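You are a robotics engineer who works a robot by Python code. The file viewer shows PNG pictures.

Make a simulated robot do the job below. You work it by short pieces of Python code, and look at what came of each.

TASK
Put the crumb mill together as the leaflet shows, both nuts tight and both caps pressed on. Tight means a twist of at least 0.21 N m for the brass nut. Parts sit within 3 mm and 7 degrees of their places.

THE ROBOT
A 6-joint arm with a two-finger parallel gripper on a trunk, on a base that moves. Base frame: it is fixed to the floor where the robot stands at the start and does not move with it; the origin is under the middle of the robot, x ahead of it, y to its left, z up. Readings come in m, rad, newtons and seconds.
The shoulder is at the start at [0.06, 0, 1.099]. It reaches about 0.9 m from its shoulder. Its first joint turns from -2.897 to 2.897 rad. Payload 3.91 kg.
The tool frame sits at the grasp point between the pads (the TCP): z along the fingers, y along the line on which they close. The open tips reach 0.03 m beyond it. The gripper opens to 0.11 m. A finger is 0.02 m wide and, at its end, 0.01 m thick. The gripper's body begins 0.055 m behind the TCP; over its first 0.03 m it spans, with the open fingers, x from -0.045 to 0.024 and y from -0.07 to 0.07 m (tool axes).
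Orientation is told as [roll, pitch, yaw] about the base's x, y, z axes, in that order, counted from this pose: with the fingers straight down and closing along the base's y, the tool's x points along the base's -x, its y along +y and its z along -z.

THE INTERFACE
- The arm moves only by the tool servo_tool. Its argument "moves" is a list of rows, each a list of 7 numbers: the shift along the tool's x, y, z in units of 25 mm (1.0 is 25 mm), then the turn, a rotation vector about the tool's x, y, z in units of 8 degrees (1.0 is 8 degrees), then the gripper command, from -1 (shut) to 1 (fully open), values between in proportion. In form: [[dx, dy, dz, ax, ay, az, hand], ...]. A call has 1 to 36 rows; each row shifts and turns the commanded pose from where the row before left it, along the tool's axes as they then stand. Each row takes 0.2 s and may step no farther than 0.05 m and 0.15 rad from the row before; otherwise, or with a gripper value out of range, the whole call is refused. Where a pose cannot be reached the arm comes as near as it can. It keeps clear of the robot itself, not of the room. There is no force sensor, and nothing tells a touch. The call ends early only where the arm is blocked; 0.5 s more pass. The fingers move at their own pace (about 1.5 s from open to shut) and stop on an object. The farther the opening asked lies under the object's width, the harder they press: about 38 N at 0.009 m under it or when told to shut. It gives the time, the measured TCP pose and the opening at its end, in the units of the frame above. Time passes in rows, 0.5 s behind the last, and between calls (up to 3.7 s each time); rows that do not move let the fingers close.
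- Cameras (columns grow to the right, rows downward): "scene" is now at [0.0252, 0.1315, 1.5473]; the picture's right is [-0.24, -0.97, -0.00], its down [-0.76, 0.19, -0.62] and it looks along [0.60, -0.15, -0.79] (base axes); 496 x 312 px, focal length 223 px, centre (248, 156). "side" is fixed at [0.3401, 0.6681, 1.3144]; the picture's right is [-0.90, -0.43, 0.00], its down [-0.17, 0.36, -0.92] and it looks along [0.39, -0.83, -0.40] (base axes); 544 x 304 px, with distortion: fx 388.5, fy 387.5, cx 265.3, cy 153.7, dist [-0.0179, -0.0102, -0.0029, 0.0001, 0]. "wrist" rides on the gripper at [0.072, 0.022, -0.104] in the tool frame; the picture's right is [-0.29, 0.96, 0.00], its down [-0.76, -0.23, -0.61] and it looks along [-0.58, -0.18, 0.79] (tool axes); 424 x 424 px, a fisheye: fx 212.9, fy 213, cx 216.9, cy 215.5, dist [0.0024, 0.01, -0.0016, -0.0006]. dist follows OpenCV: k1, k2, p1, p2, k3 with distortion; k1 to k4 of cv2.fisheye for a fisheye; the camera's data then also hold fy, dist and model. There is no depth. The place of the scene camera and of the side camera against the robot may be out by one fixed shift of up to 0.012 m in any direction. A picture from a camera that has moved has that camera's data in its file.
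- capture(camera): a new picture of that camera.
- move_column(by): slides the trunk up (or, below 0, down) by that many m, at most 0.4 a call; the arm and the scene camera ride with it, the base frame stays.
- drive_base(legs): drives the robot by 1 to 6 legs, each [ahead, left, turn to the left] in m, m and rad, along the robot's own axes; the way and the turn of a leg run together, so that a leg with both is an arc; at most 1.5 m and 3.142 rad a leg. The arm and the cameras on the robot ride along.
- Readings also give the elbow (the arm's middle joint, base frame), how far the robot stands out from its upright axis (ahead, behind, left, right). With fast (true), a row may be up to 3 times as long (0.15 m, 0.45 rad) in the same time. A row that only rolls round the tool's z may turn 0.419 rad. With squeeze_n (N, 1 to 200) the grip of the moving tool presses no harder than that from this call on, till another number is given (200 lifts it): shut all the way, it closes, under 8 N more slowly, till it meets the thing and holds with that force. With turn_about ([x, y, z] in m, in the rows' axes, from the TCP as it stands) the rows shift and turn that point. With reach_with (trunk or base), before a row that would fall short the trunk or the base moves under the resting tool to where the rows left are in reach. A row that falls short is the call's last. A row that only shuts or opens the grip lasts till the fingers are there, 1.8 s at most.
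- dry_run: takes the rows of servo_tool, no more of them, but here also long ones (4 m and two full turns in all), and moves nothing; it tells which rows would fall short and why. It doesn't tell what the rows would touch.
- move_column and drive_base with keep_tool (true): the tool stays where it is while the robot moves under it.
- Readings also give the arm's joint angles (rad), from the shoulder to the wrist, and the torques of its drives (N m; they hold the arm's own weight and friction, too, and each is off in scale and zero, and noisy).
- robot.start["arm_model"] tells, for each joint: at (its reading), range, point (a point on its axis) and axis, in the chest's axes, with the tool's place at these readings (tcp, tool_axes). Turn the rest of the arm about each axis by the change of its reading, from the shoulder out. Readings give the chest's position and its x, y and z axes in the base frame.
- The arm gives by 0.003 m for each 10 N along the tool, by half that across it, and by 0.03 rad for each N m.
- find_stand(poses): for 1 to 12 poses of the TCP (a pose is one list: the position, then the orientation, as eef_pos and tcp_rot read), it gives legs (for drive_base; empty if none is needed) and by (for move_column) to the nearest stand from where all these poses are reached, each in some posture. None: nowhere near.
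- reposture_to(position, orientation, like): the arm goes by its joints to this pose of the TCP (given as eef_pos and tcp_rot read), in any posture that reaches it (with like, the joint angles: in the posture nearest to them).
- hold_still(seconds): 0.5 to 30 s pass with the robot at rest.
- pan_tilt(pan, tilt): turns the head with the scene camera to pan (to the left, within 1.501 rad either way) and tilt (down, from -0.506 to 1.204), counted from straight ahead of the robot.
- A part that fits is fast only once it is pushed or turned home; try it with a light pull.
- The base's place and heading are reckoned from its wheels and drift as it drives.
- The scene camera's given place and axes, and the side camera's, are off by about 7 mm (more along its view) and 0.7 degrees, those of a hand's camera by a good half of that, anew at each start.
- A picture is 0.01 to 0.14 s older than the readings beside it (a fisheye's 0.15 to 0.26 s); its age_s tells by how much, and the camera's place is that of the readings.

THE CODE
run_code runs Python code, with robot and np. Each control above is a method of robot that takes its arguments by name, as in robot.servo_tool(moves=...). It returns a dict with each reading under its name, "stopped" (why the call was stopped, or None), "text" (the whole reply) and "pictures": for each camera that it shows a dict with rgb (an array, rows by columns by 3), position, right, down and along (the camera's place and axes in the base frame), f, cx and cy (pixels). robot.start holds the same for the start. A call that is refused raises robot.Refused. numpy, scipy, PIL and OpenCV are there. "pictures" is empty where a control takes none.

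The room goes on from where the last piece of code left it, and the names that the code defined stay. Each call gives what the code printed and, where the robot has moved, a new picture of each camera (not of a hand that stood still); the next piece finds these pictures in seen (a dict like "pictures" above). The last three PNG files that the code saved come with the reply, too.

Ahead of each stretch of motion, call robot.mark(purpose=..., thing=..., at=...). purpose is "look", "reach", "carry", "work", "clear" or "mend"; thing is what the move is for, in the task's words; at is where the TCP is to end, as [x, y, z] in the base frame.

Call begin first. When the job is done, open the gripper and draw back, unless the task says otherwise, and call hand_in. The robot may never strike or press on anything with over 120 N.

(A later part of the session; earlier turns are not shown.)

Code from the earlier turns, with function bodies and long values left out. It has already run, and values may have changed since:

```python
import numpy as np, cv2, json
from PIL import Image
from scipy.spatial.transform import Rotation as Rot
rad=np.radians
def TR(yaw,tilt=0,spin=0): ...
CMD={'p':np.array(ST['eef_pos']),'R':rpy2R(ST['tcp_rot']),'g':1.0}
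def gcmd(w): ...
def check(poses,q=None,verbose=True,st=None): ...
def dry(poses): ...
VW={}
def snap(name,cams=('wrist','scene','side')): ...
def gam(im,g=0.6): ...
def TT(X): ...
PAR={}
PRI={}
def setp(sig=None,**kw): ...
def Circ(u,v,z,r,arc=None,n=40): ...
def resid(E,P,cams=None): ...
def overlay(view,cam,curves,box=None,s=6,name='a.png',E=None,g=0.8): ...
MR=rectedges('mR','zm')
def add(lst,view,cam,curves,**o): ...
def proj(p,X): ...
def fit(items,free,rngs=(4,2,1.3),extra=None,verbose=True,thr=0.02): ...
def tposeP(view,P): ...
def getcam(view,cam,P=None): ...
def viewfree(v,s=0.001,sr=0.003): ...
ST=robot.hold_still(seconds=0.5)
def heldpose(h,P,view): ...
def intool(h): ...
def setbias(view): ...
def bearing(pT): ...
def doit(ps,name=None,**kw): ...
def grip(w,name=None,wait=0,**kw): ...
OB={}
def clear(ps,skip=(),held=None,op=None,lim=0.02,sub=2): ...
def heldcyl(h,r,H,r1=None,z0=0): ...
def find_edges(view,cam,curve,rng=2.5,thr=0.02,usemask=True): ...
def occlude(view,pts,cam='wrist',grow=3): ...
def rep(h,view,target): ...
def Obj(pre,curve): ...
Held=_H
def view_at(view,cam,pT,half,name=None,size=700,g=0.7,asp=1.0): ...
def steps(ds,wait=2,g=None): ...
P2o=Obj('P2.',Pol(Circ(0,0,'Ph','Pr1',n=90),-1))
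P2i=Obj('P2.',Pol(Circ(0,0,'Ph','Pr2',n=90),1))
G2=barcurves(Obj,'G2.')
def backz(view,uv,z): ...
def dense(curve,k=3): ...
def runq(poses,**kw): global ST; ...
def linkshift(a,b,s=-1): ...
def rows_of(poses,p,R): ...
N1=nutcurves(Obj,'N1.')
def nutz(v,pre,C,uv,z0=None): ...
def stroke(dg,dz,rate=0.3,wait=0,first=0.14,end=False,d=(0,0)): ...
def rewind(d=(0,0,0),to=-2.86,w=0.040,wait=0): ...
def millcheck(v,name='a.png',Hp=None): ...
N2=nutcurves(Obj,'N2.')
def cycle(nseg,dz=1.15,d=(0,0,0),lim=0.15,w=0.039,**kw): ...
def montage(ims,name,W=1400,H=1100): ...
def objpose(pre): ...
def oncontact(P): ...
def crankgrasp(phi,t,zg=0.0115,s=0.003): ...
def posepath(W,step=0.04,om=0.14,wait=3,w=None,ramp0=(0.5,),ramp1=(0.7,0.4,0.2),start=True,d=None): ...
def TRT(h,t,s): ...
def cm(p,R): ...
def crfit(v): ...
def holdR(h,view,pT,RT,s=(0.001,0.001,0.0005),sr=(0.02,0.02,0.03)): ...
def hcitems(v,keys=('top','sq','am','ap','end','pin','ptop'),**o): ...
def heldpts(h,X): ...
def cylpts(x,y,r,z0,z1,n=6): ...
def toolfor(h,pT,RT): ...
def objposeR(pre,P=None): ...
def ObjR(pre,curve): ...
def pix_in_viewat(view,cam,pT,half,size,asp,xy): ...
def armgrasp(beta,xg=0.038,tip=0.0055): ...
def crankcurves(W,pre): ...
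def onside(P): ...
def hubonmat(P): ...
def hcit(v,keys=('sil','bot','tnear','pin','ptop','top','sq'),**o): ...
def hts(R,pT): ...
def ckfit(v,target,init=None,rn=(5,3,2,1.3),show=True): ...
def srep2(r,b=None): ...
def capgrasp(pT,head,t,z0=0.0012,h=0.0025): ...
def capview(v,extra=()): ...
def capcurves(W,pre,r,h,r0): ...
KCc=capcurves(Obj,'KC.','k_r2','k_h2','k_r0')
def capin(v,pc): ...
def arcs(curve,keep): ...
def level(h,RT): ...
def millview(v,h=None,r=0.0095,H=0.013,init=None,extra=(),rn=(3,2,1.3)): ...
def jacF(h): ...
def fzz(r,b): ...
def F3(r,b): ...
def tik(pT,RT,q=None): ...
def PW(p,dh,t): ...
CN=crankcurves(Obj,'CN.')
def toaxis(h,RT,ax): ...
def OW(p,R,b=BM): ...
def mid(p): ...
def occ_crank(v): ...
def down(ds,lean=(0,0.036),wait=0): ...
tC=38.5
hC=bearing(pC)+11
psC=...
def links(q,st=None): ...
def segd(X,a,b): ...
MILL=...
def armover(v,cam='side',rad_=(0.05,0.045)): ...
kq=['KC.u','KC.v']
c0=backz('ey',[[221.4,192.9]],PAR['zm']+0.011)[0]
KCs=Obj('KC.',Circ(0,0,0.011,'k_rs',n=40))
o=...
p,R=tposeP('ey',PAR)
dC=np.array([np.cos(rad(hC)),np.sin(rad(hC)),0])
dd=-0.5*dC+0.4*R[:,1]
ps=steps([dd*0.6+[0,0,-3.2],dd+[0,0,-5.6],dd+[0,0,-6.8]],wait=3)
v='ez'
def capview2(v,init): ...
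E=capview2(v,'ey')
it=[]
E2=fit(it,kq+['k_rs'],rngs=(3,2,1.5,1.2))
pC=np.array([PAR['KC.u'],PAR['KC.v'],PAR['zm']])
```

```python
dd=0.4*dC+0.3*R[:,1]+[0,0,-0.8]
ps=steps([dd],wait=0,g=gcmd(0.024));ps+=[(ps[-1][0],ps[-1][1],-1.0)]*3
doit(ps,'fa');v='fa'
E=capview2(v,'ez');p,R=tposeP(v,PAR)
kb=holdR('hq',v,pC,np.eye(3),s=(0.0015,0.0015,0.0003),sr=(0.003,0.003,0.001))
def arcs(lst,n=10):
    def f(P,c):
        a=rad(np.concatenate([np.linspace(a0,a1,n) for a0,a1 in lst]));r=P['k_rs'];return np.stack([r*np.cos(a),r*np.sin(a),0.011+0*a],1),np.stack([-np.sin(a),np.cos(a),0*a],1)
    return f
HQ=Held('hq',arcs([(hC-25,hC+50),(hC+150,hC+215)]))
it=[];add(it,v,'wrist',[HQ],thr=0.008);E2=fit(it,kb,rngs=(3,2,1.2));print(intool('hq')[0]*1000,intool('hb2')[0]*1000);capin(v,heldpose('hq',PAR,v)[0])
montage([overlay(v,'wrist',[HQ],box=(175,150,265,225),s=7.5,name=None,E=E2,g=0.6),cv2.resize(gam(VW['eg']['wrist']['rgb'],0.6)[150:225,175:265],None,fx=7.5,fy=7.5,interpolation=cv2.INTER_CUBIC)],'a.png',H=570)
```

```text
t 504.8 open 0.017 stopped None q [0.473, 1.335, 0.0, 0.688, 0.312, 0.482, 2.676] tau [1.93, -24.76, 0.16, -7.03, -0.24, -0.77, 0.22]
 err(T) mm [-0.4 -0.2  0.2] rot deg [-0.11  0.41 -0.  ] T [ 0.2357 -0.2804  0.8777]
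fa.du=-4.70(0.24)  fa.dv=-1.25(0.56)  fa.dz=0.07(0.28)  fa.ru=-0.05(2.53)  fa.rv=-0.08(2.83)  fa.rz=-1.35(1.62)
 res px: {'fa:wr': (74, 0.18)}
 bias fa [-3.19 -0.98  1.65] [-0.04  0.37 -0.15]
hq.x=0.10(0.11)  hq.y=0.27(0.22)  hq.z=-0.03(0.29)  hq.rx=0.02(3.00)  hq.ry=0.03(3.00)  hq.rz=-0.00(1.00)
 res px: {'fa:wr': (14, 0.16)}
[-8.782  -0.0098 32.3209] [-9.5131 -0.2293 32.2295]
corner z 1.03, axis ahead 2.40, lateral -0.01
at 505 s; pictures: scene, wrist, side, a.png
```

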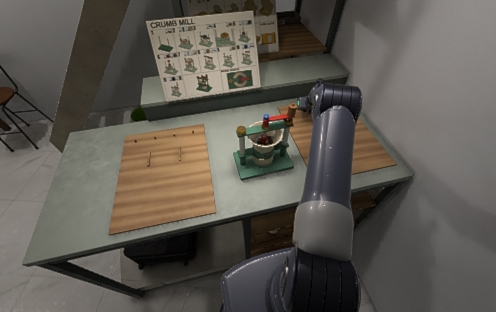

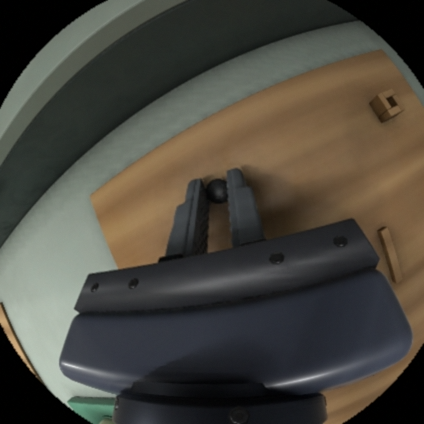

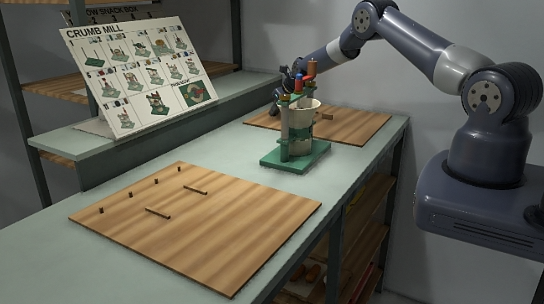

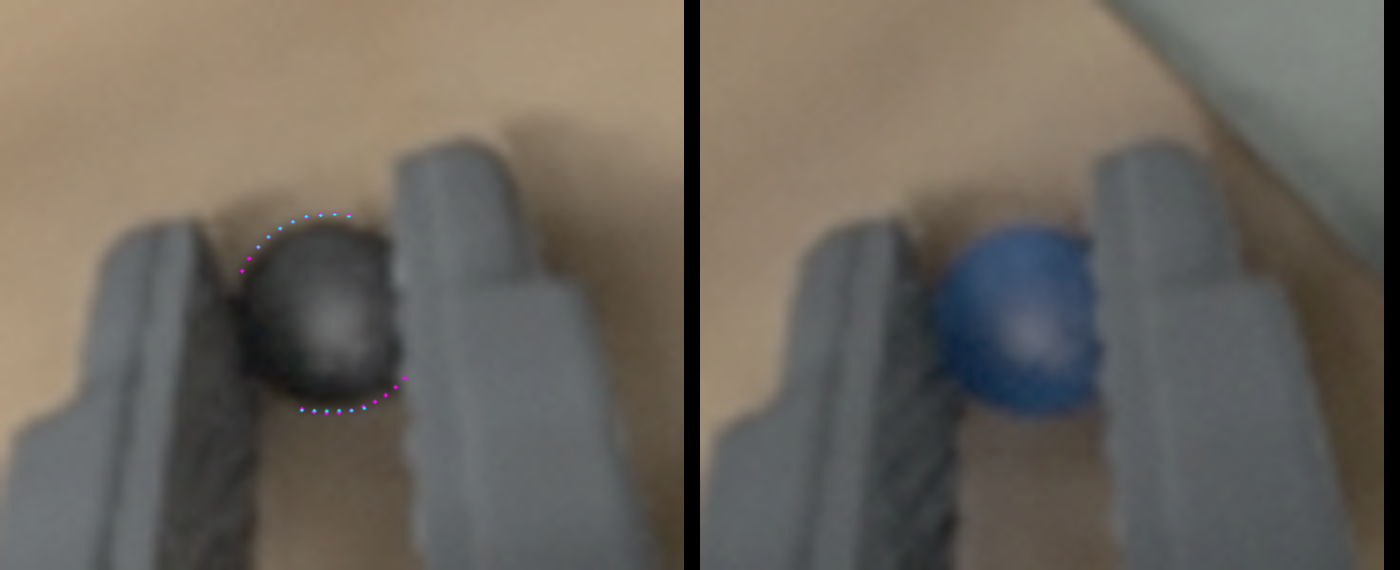

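```python
OB.pop('kcap',None)
ps=steps([(0,0,3),(-1,0.4,10),(-3.5,1.5,20),(-6,2.8,28),(-7,3.2,31)],wait=2)
robot.mark(purpose='carry',thing='black cap',at=[float(x) for x in ps[-1][0]])
doit(ps,'fb');v='fb'
E=capview2(v,'fa')
print(resid([dict(find_edges(v,'wrist',HQ,2,0.008),w=1)],PAR)[0].round(2))
montage([overlay(vv,'wrist',[HQ],box=(175,150,265,225),s=7.5,name=None,g=0.6) for vv in('fa','fb')],'a.png',H=570)
pP=np.array([0.0165,-0.0956,1.1135]);aP=np.array([0.0,-0.04,1.]);aP/=np.linalg.norm(aP)
hP=bearing(pP)+10;RP=toaxis('hq',TR(hP,tC,180),aP);dP=np.array([np.cos(rad(hP)),np.sin(rad(hP)),0]);print(hP,hts(RP,pP))
BM=np.array([0.0012,-0.0005,0.0045]);BRm=Rot.from_rotvec(rad(np.array([-0.25,0.25,-0.1]))).as_matrix();po=intool('hq')[0]
def mid(p,b=BM): p=np.array(p);return OW(p,TR(bearing(p)+11,tC,180),b)
hov=pP+dP*0.019+RP[:,1]*0.004+[0,0,0.014]
W=[mid([0.222,-0.272,0.925]),mid([0.18,-0.24,1.02]),mid([0.12,-0.18,1.115]),mid([0.07,-0.13,1.14]),OW(hov,RP,BM)]
ps=posepath(W,step=[0.025,0.04,0.045,0.045,0.035,0.02],wait=3)
HQp=heldcyl('hq',0.009,0.014)
qs=check(ps);clear(ps,held=HQp,op=0.017,lim=0.035);dry(ps)
print([round(float(segd(MILL,*links(q)[2:4]).min()),3) for q in qs])
```

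```text
t 506.3 open 0.017 stopped None q [0.473, 1.257, 0.0, 0.75, 0.304, 0.496, 2.686] tau [1.96, -24.42, 0.1, -7.24, -0.18, -0.8, 0.24]
 err(T) mm [0.7 0.5 1.3] rot deg [-0.11  0.41 -0.  ] T [ 0.2298 -0.2765  0.9098]
fb.du=-3.93(0.31)  fb.dv=-0.60(0.55)  fb.dz=0.43(0.28)  fb.ru=0.35(2.56)  fb.rv=-0.49(2.69)  fb.rz=-1.44(1.56)
 res px: {'fb:wr': (83, 0.15)}
 bias fb [-3.1  -0.96  1.46] [-0.11  0.42 -0.15]
[ 0.2   0.12  0.04  0.01  0.11 -0.09 -0.02 -0.07  0.15  0.17  0.22  0.13 -0.13 -0.49]
-6.41132253779319 [np.float64(12.753738702673045), np.float64(38.190656839291094), np.float64(176.43141498124672)]
rows 16 worst ik err 0.0000 q end [0.37 0.27 0.   1.66 0.35 0.6  2.66] min [0.37 0.27 0.   0.8  0.27 0.48 2.66] max [0.48 1.22 0.   1.66 0.35 0.65 2.72] max dq 0.11
 clear mm: {'held-cpin': (9.7, 12), 'fing-cpin': (13.7, 12), 'held-knob2': (20.1, 12), 'fing-knob2': (21.8, 12)}
every row is in reach
[0.096, 0.103, 0.113, 0.125, 0.14, 0.156, 0.176, 0.195, 0.211, 0.221, 0.223, 0.223, 0.223, 0.223, 0.223, 0.223]
at 506 s; pictures: scene, wrist, side, a.png
```

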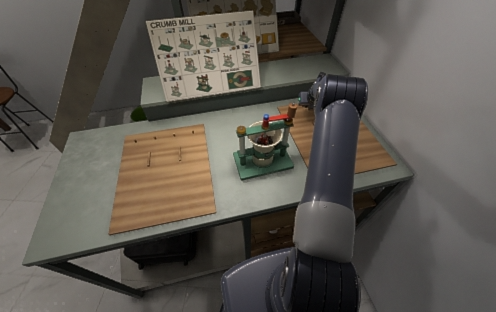

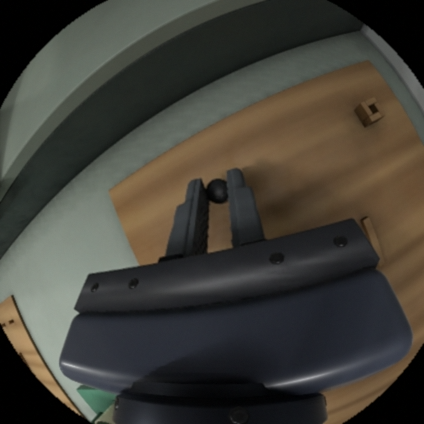

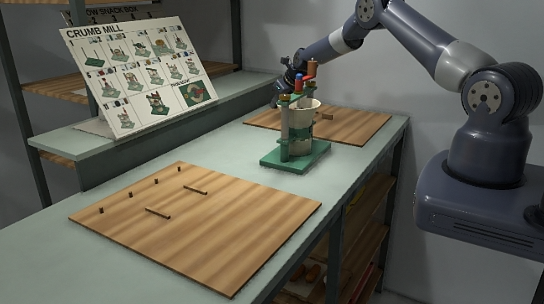

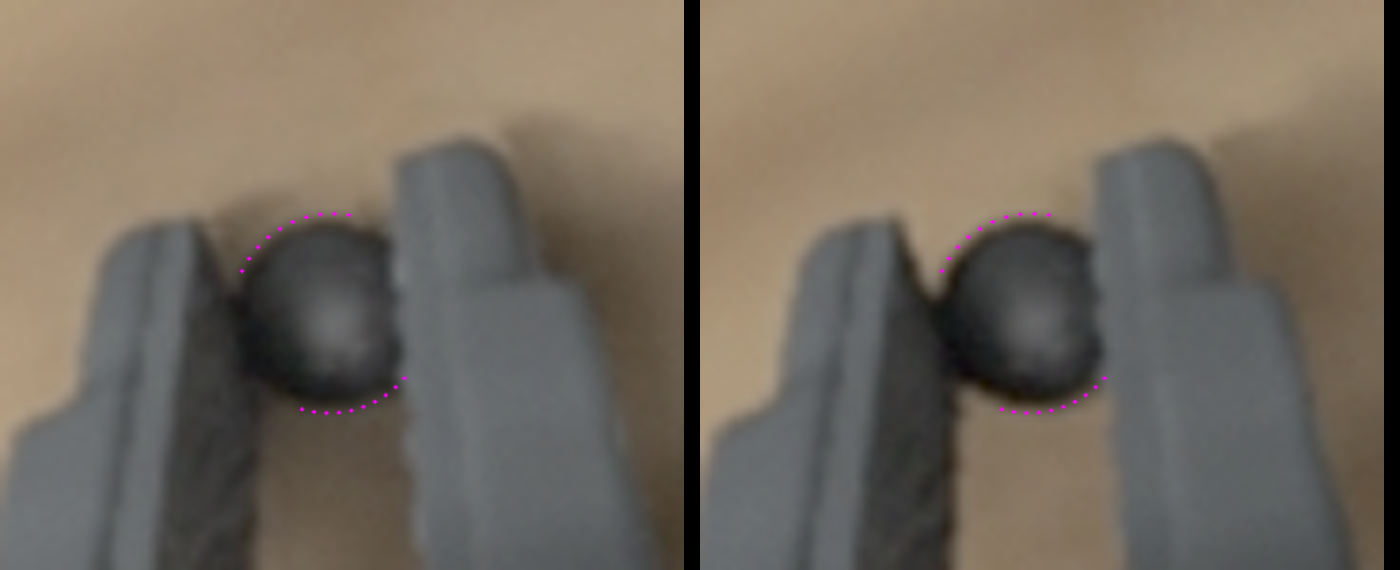

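```python
robot.mark(purpose='carry',thing='black cap',at=[float(x) for x in ps[-1][0]])
doit(ps,'fc');v='fc'
_oc=occ_crank
def occ_crank(v):
    _oc(v);p,R=objpose('CN.');X=np.array([[0.085+0.0135*np.cos(a),0.0135*np.sin(a),z] for a in np.linspace(0,6.28,12) for z in(0.028,0.068)]);occlude(v,p+X@R.T)
E=millview(v,'hq',0.0095,0.014,rn=(4,3,2,1.3));rep('hq',v,pP)
print(resid([dict(find_edges(v,'wrist',HQ,2,0.008),w=1)],PAR)[0].round(2))
KT=Circ(pP[0],pP[1]+0.0004,pP[2]-0.0105,0.0124);PT=Circ(pP[0],pP[1],pP[2],0.0027,n=16)
overlay(v,'wrist',[N1['top'],N2['top'],P2o,P2i,G2['sidept'],G2['sidemt'],MR['left']]+[CN[k] for k in('ap','am','bc')]+[HQ],box=(60,120,290,290),s=6,name='a.png',E=E);
overlay(v,'wrist',[HQ,KT,PT],box=(185,165,260,245),s=12,name='b.png');
c=getcam(v,'side');uv=proj(c,TT(pP[None]))[0].round().astype(int)
HQb=Held('hq',Circ(0,0,0,0.0088,'near'))
overlay(v,'side',[HQb,KT,PT],box=(uv[0]-30,uv[1]-22,uv[0]+16,uv[1]+34),s=16,name='c.png');
```

```text
t 509.6 open 0.017 stopped None q [0.368, 0.265, 0.0, 1.648, 0.34, 0.609, 2.677] tau [1.87, -10.03, 0.2, -7.46, -0.17, -0.8, 0.22]
 err(T) mm [ 1.1 -0.1  1.8] rot deg [-0.17  0.09 -0.02] T [ 0.0218 -0.101   1.1555]
fc.du=1.13(0.24)  fc.dv=-1.00(0.32)  fc.dz=2.12(0.34)  fc.ru=-5.27(0.89)  fc.rv=2.46(0.97)  fc.rz=0.69(0.75)
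 res px: {'fc:wr': (178, 0.27)}
 bias fc [1.53 0.04 5.37] [-0.36  0.27 -0.01]
[(22, -0.04, 0.33), (18, 0.01, 0.11), (17, 0.31, 0.26), (3, 0.83, 0.17), (14, -0.39, 0.22), (19, 0.03, 0.29), (25, -0.32, 0.42), (30, 0.29, 0.55), (30, 0.01, 0.13)]
hq - place mm [18.75 -5.6  14.71] axis [ 0.0005 -0.038   0.9993] yaw 7.66
[ 0.17  0.12  0.06  0.    0.08 -0.01  0.03  0.02  0.16  0.2   0.3   0.26 -0.08 -1.26]
at 510 s; pictures: scene, wrist, side, a.png, b.png, c.png
```

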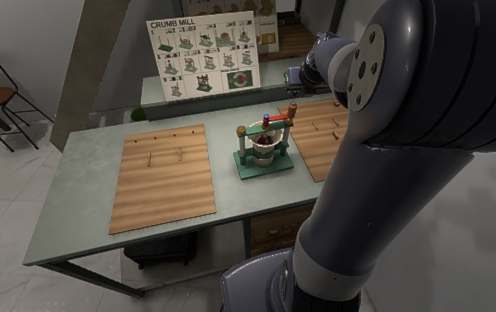

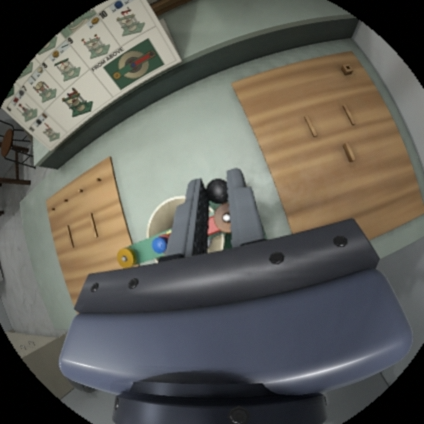

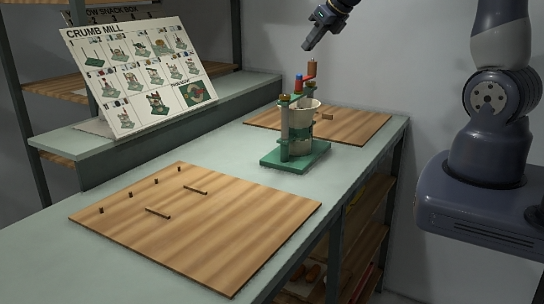

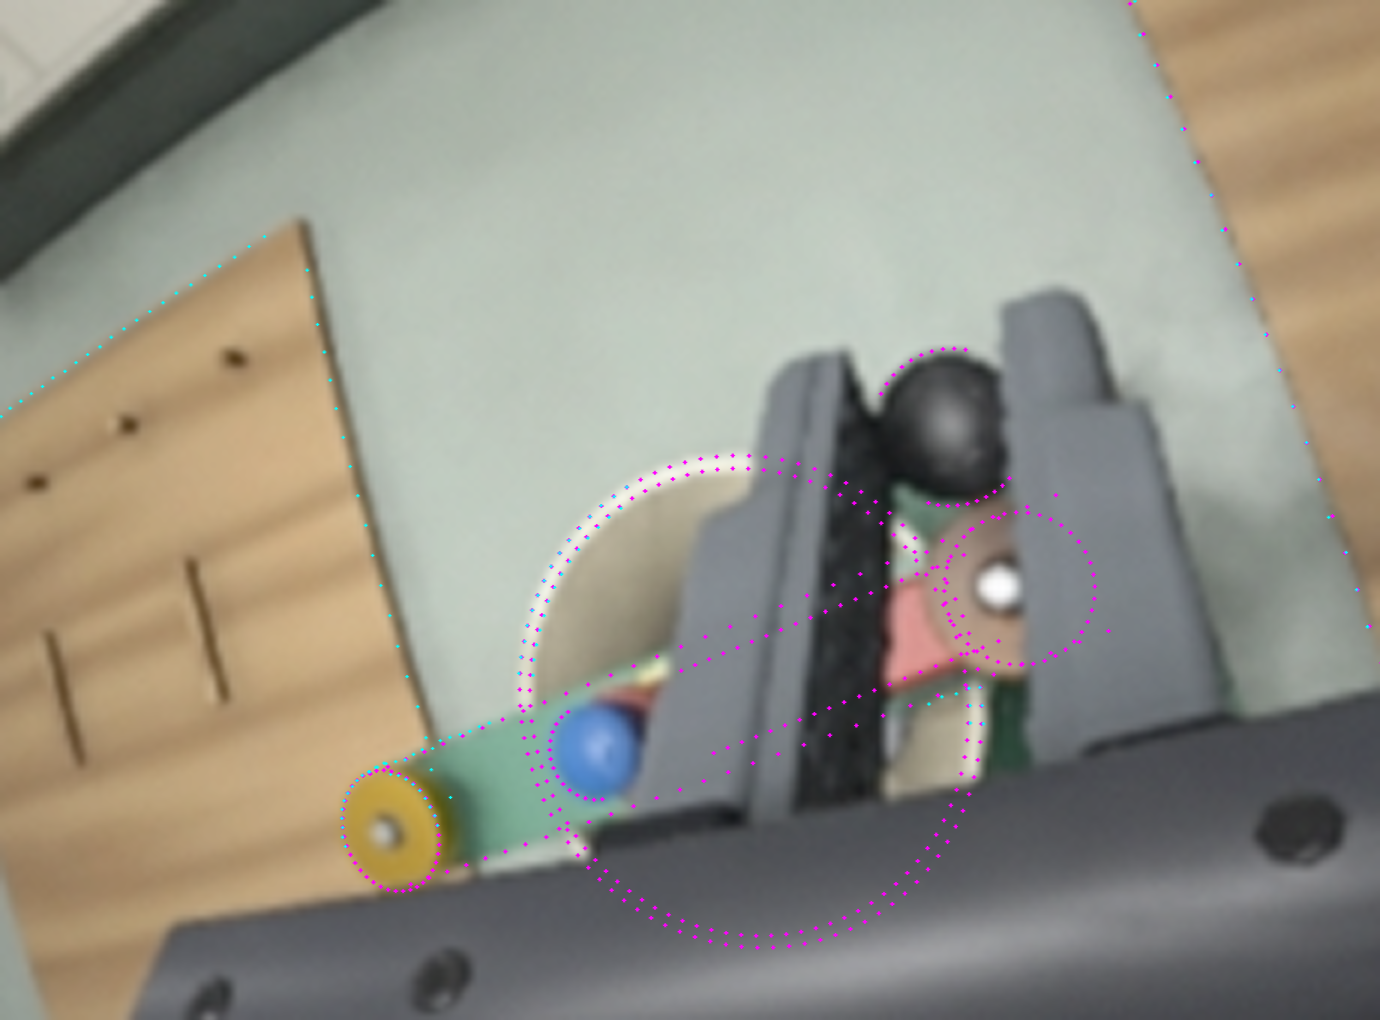

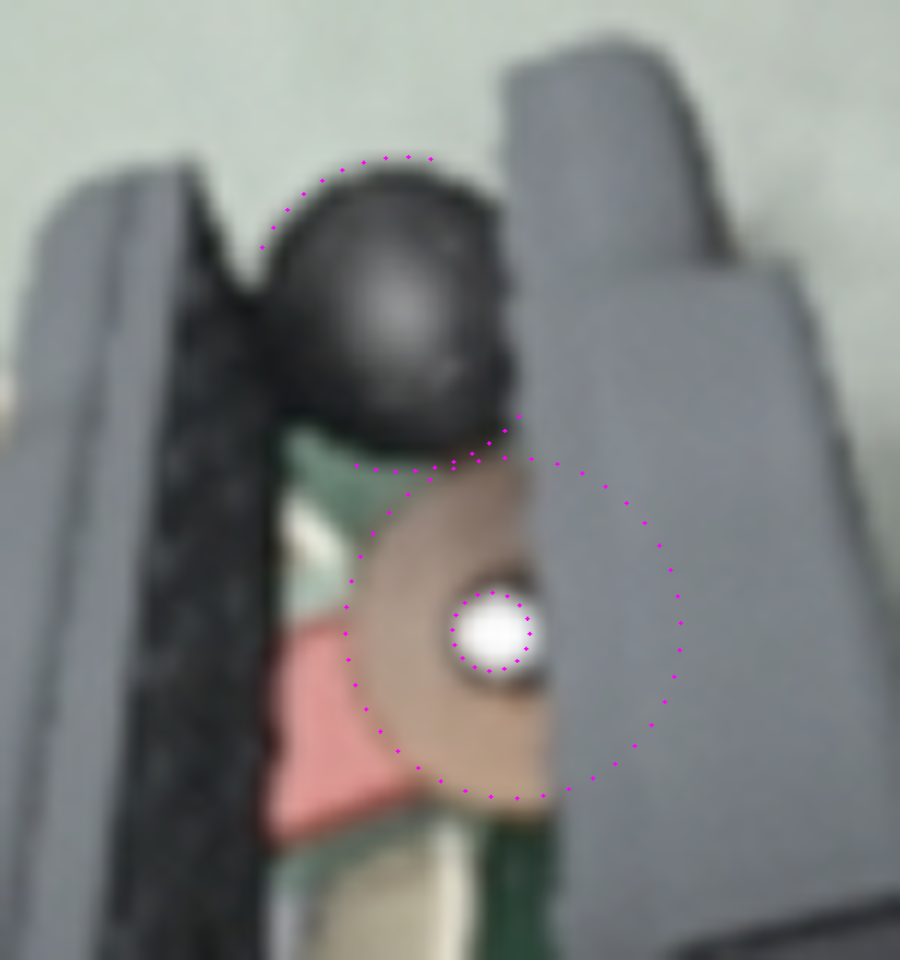

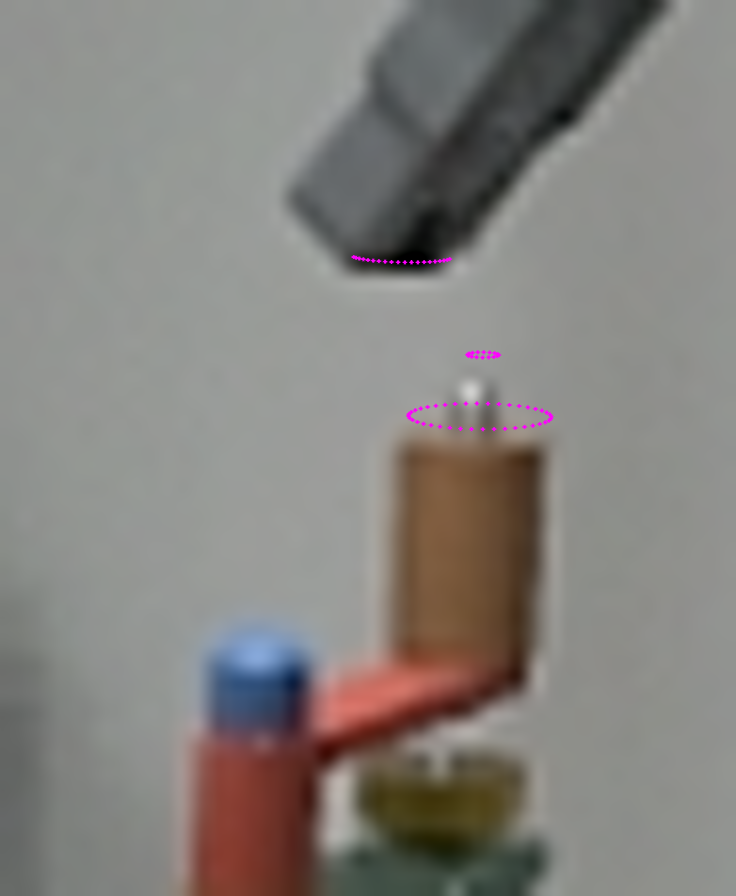

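```python
t=backz('fc',[[185+496/12-0.5,165+634/12-0.5]],1.1120)[0];print(t);pP=t.copy()
dd=(pP+aP*0.003-heldpose('hq',PAR,'fc')[0])*1000;print(dd)
ps=steps([(dd[0]*a,dd[1]*a,dd[2]*b) for a,b in[(0.2,0.08),(0.55,0.27),(0.83,0.55),(0.97,0.8),(1,0.94),(1,1)]],wait=3)
robot.mark(purpose='carry',thing='black cap',at=[float(x) for x in ps[-1][0]])
doit(ps,'fd');v='fd';b2=np.array(ST['joint torques'])
E=millview(v,'hq',0.0095,0.014,init='fc');rep('hq',v,pP)
KT=Circ(pP[0],pP[1]+0.0004,pP[2]-0.0105,0.0127)
overlay(v,'wrist',[N1['top'],P2o,P2i,G2['sidept'],G2['sidemt']]+[CN[k] for k in('ap','am','bc')]+[HQ,KT],box=(100,150,260,270),s=8,name='a.png',E=E);
o=[cv2.resize(gam(VW[vv]['side']['rgb'],0.8)[uv[1]-18:uv[1]+32,uv[0]-22:uv[0]+12],None,fx=18,fy=18,interpolation=cv2.INTER_CUBIC) for vv in('fc','fd')]
Image.fromarray(np.concatenate(o,1)).save('b.png')
```

```text
[ 0.0163 -0.0956  1.112 ]
[-18.9685   5.4683 -13.2118]
t 511.5 open 0.017 stopped None q [0.374, 0.23, 0.0, 1.733, 0.372, 0.564, 2.637] tau [2.25, -9.25, 0.02, -7.83, -0.11, -0.69, 0.19]
 err(T) mm [-0.7 -0.1  2.8] rot deg [-0.17  0.09 -0.02] T [ 0.0009 -0.0956  1.1433]
fd.du=0.72(0.19)  fd.dv=-0.04(0.27)  fd.dz=3.12(0.31)  fd.ru=-4.00(0.83)  fd.rv=3.82(0.86)  fd.rz=-0.37(0.74)
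 res px: {'fd:wr': (240, 0.25)}
 bias fd [1.22 0.94 5.65] [-0.36  0.31 -0.04]
[(40, -0.09, 0.34), (33, -0.1, 0.28), (31, 0.13, 0.22), (20, 0.54, 0.36), (13, -0.32, 0.38), (19, 0.1, 0.19), (25, -0.34, 0.39), (29, 0.11, 0.4), (30, 0.02, 0.09)]
hq - place mm [-0.33  0.78  3.27] axis [ 0.0011 -0.038   0.9993] yaw 7.63
at 512 s; pictures: scene, wrist, side, a.png, b.png
```

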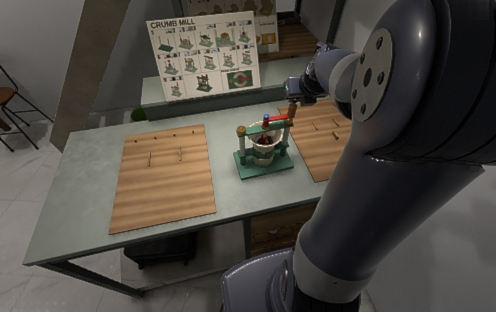

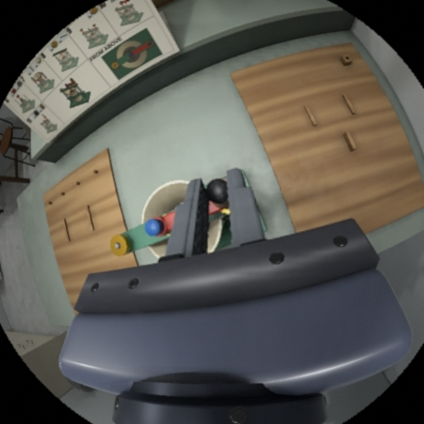

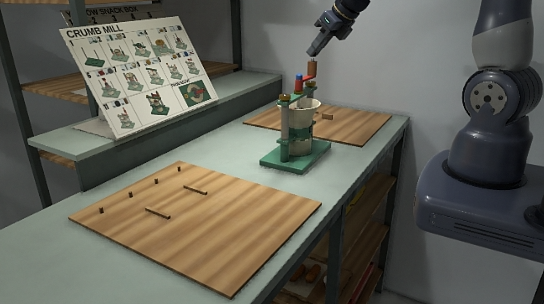

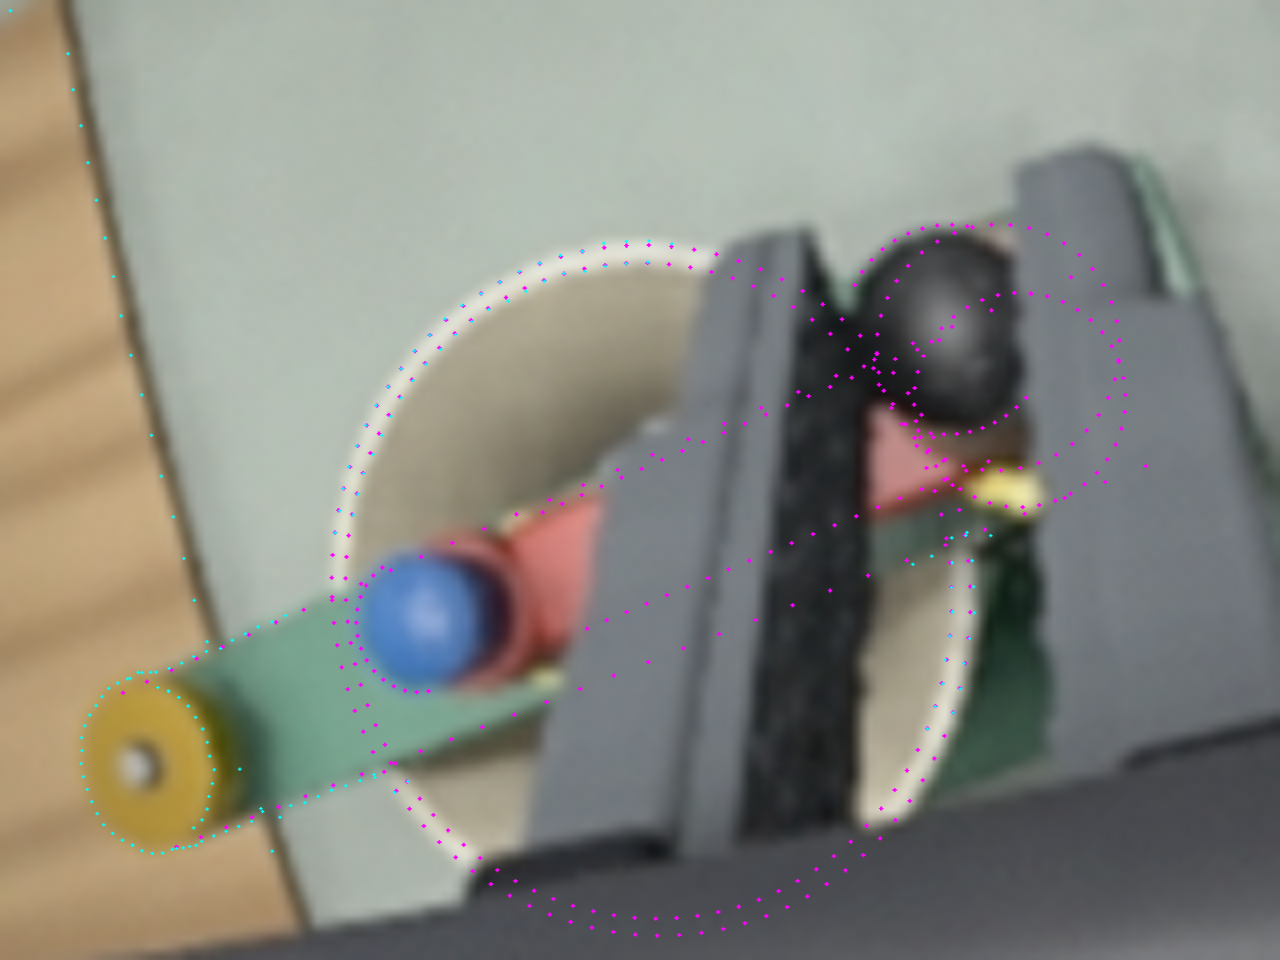

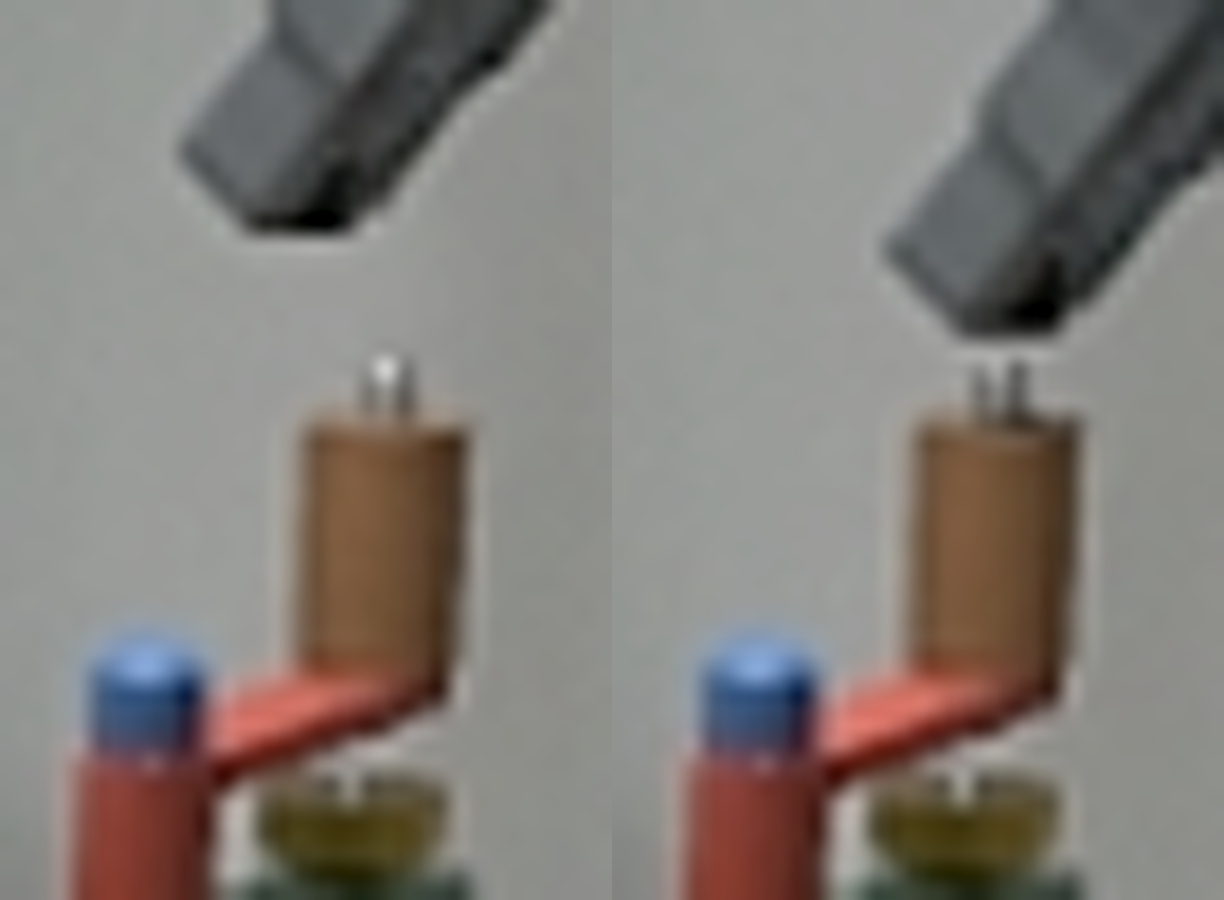

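```python
JF=jacF('hq')
robot.mark(purpose='work',thing='black cap',at=[float(x) for x in CMD['p']-[0,0,0.014]])
r=runq(steps([(0.15,-0.3,-0.8),(0.25,-0.5,-1.6)],wait=0));b2=(b2+np.array(r['joint torques']))/2;srep2(r)
for i,dz in enumerate([1.3,1.3,1.3,1.3,1.5,1.5]):
    r=runq(down([dz]));srep2(r);F=fzz(r,b2);print('   F %.1f'%F,F3(r,b2).round(1))
    if F>2.5 or r['stopped']: break
snap('fe');E=millview('fe','hq',0.0095,0.014,init='fd');rep('hq','fe',pP)
print(resid([dict(find_edges('fe','wrist',HQ,2,0.008),w=1)],PAR)[0].round(2))
overlay('fe','wrist',[CN[k] for k in('ap','am','bc')]+[HQ,KT],box=(130,160,260,250),s=10,name='a.png');
o=[cv2.resize(gam(VW[vv]['side']['rgb'],0.8)[uv[1]-18:uv[1]+32,uv[0]-22:uv[0]+12],None,fx=18,fy=18,interpolation=cv2.INTER_CUBIC) for vv in('fd','fe')]
Image.fromarray(np.concatenate(o,1)).save('b.png')
```

```text
512.2 open 0.017 cmd [   1.9  -96.  1138.9] read [   2.2  -93.9 1140.3] dtau [-0.26 -0.24  0.06  0.36 -0.01 -0.07 -0.02]
512.5 open 0.017 cmd [   1.9  -95.9 1137.6] read [   2.1  -93.9 1140.3] dtau [ 0.02 -0.54  0.05  0.17 -0.06  0.02  0.01]
   F 0.0 [ 1.   0.1 -0.7]
513.0 open 0.017 cmd [   1.9  -95.9 1136.3] read [   2.1  -95.5 1138.6] dtau [ 0.16  0.01 -0.03  0.05 -0.01 -0.01  0.06]
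   F 0.0 [0.1 0.2 0. ]
513.5 open 0.017 cmd [   1.9  -95.8 1135. ] read [   2.5  -95.2 1138.2] dtau [-0.29  0.14  0.    0.07 -0.03 -0.07  0.05]
   F -0.0 [-0.7  0.1  0.5]
513.9 open 0.017 cmd [   1.9  -95.8 1133.7] read [   2.5  -95.2 1137.9] dtau [ 0.52 -0.25  0.1   0.21  0.   -0.06  0.02]
   F -0.0 [ 0.4  0.5 -0.2]
514.5 open 0.017 cmd [   1.9  -95.7 1132.2] read [   0.4  -95.8 1134.1] dtau [-0.3  -0.2   0.13 -0.29  0.04 -0.04  0.04]
   F -0.5 [-0.3 -0.3 -0.5]
515.2 open 0.017 cmd [   1.9  -95.7 1130.7] read [   1.5  -94.4 1133.9] dtau [-0.6  -0.14  0.11 -0.18 -0.12  0.11  0.08]
   F 0.0 [ 0.6 -0.3 -0.4]
fe.du=0.10(0.18)  fe.dv=-1.00(0.25)  fe.dz=2.40(0.30)  fe.ru=-2.55(0.80)  fe.rv=3.71(0.83)  fe.rz=0.07(0.72)
 res px: {'fe:wr': (242, 0.28)}
 bias fe [1.05 0.36 5.71] [-0.31  0.31 -0.09]
[(40, -0.02, 0.4), (34, -0.1, 0.13), (32, 0.1, 0.2), (19, 0.52, 0.39), (13, -0.44, 0.4), (19, 0.12, 0.1), (26, -0.32, 0.39), (29, 0.14, 0.45), (30, 0.03, 0.1)]
hq - place mm [-0.25  0.01 -6.47] axis [ 0.0011 -0.0388  0.9992] yaw 7.58
[ 0.44 -0.33 -0.73 -0.37 -0.16 -0.03  0.   -0.14  0.13  0.21  0.26  0.04 -0.26 -0.69]
at 515 s; pictures: scene, wrist, side, a.png, b.png
```

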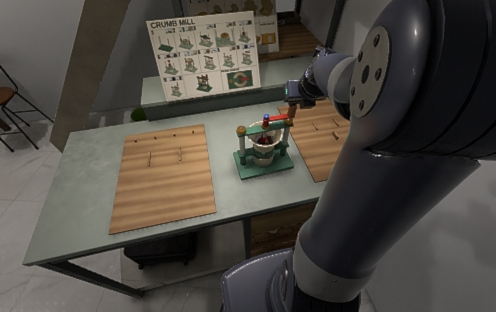

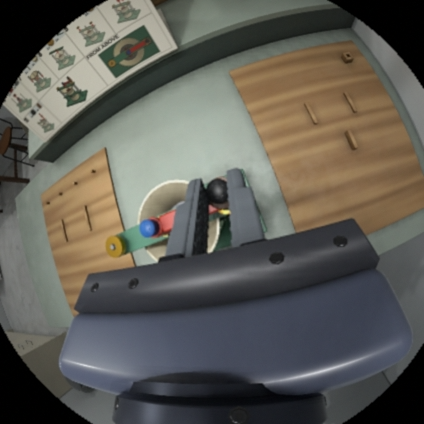

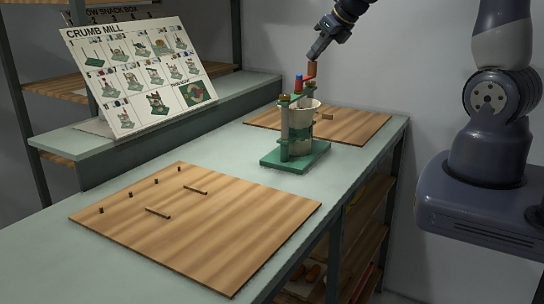

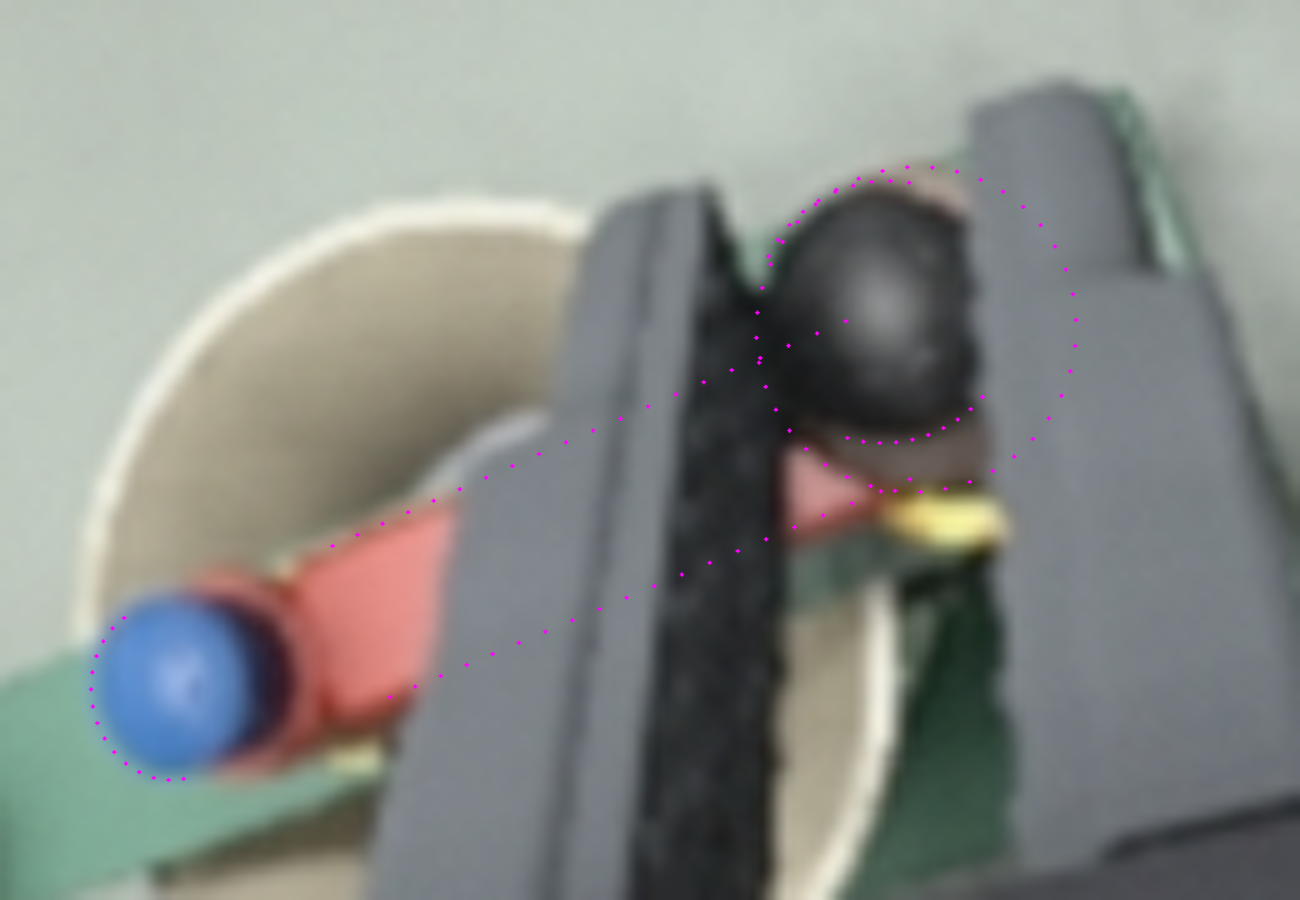

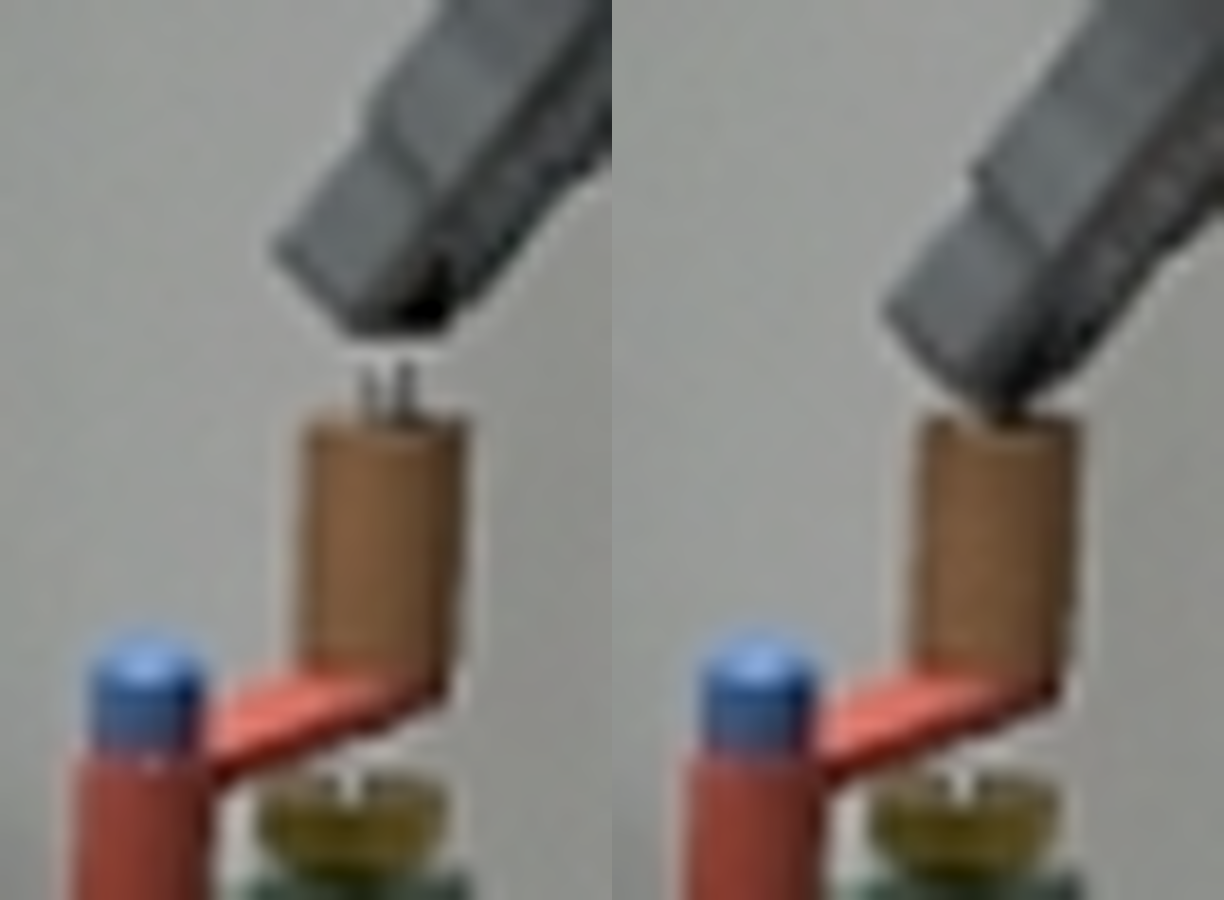

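```python
for i in range(11):
    r=runq(down([1.3],lean=(0,0.0)));srep2(r);F=fzz(r,b2);print('   F %.1f'%F,F3(r,b2).round(1))
    if F>12 or r['stopped']: break
snap('ff');E=millview('ff','hq',0.0095,0.014,init='fe');rep('hq','ff',pP)
print(resid([dict(find_edges('ff','wrist',HQ,2,0.008),w=1)],PAR)[0].round(2))
overlay('ff','wrist',[CN[k] for k in('ap','am','bc')]+[HQ,KT],box=(130,160,260,250),s=10,name='a.png');
o=[cv2.resize(gam(VW[vv]['side']['rgb'],0.8)[uv[1]-14:uv[1]+42,uv[0]-24:uv[0]+12],None,fx=18,fy=18,interpolation=cv2.INTER_CUBIC) for vv in('fe','ff')]
Image.fromarray(np.concatenate(o,1)).save('b.png')
```

```text
515.9 open 0.017 cmd [   1.9  -95.7 1129.4] read [   1.9  -95.6 1131.8] dtau [-0.42 -0.11  0.13 -0.12 -0.1  -0.05  0.05]
   F -0.3 [-0.1  0.1 -0.1]
516.4 open 0.017 cmd [   1.9  -95.7 1128.1] read [   2.6  -95.7 1130. ] dtau [ 0.38 -0.79  0.12  0.6  -0.03 -0.1   0.04]
   F 0.0 [ 0.9  0.6 -0.7]
516.9 open 0.017 cmd [   1.9  -95.7 1126.8] read [   3.5  -95.2 1127.4] dtau [-0.34 -0.43  0.29  0.45 -0.03  0.04  0.01]
   F 0.4 [ 0.6 -0.2 -0.3]
517.9 open 0.017 cmd [   1.9  -95.7 1125.5] read [   2.7  -96.6 1127.7] dtau [ 0.46  0.55 -0.01  1.31 -0.05  0.25  0.01]
   F 2.3 [0.9 0.2 1.6]
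518.2 open 0.017 cmd [   1.9  -95.7 1124.2] read [   2.7  -96.6 1127.4] dtau [-0.78  1.66 -0.09  1.63 -0.04  0.29 -0.02]
   F 3.3 [-1.4 -0.6  3.9]
518.6 open 0.017 cmd [   1.9  -95.7 1122.9] read [   1.3  -95.7 1127.1] dtau [-0.19  1.76  0.16  2.5  -0.11  0.52 -0.02]
   F 4.9 [ 0.2 -0.3  4.3]
518.9 open 0.017 cmd [   1.9  -95.7 1121.6] read [   1.5  -95.9 1126.7] dtau [-0.17  3.05  0.12  3.67 -0.17  0.74  0.01]
   F 7.3 [-0.4 -0.3  7.1]
519.2 open 0.017 cmd [   1.9  -95.7 1120.3] read [   2.3  -96.  1127.2] dtau [-0.25  3.44  0.14  4.75 -0.28  1.08  0.01]
   F 9.6 [ 0.9 -0.5  8.2]
519.6 open 0.017 cmd [   1.9  -95.7 1119. ] read [   2.4  -96.2 1126.9] dtau [-0.02  5.13 -0.05  5.17 -0.36  1.04 -0.02]
   F 10.7 [-1.1  0.3 11.3]
520.1 open 0.017 cmd [   1.9  -95.7 1117.7] read [   2.5  -96.9 1125.6] dtau [ 0.    5.82  0.03  5.72 -0.48  1.3  -0.05]
   F 12.3 [-0.5  0.3 12.5]
ff.du=0.36(0.14)  ff.dv=-0.68(0.22)  ff.dz=3.40(0.28)  ff.ru=-3.85(0.73)  ff.rv=4.79(0.79)  ff.rz=-0.24(0.64)
 res px: {'ff:wr': (245, 0.26)}
 bias ff [ 1.23 -1.93 12.21] [-0.22 -0.22 -0.18]
[(3, 0.12, 0.23), (40, -0.05, 0.34), (32, -0.05, 0.19), (31, 0.23, 0.2), (24, 0.5, 0.49), (11, -0.33, 0.46), (21, 0.15, 0.26), (26, -0.27, 0.29), (27, 0.13, 0.4), (30, 0.06, 0.09)]
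hq - place mm [  0.22  -2.25 -12.84] axis [-0.0083 -0.0404  0.9991] yaw 7.49
[ 0.62  0.29 -0.14 -1.42 -1.16 -0.86 -0.74 -0.8   0.04  0.21  0.24  0.11 -0.13 -0.65]
at 520 s; pictures: scene, wrist, side, a.png, b.png
```

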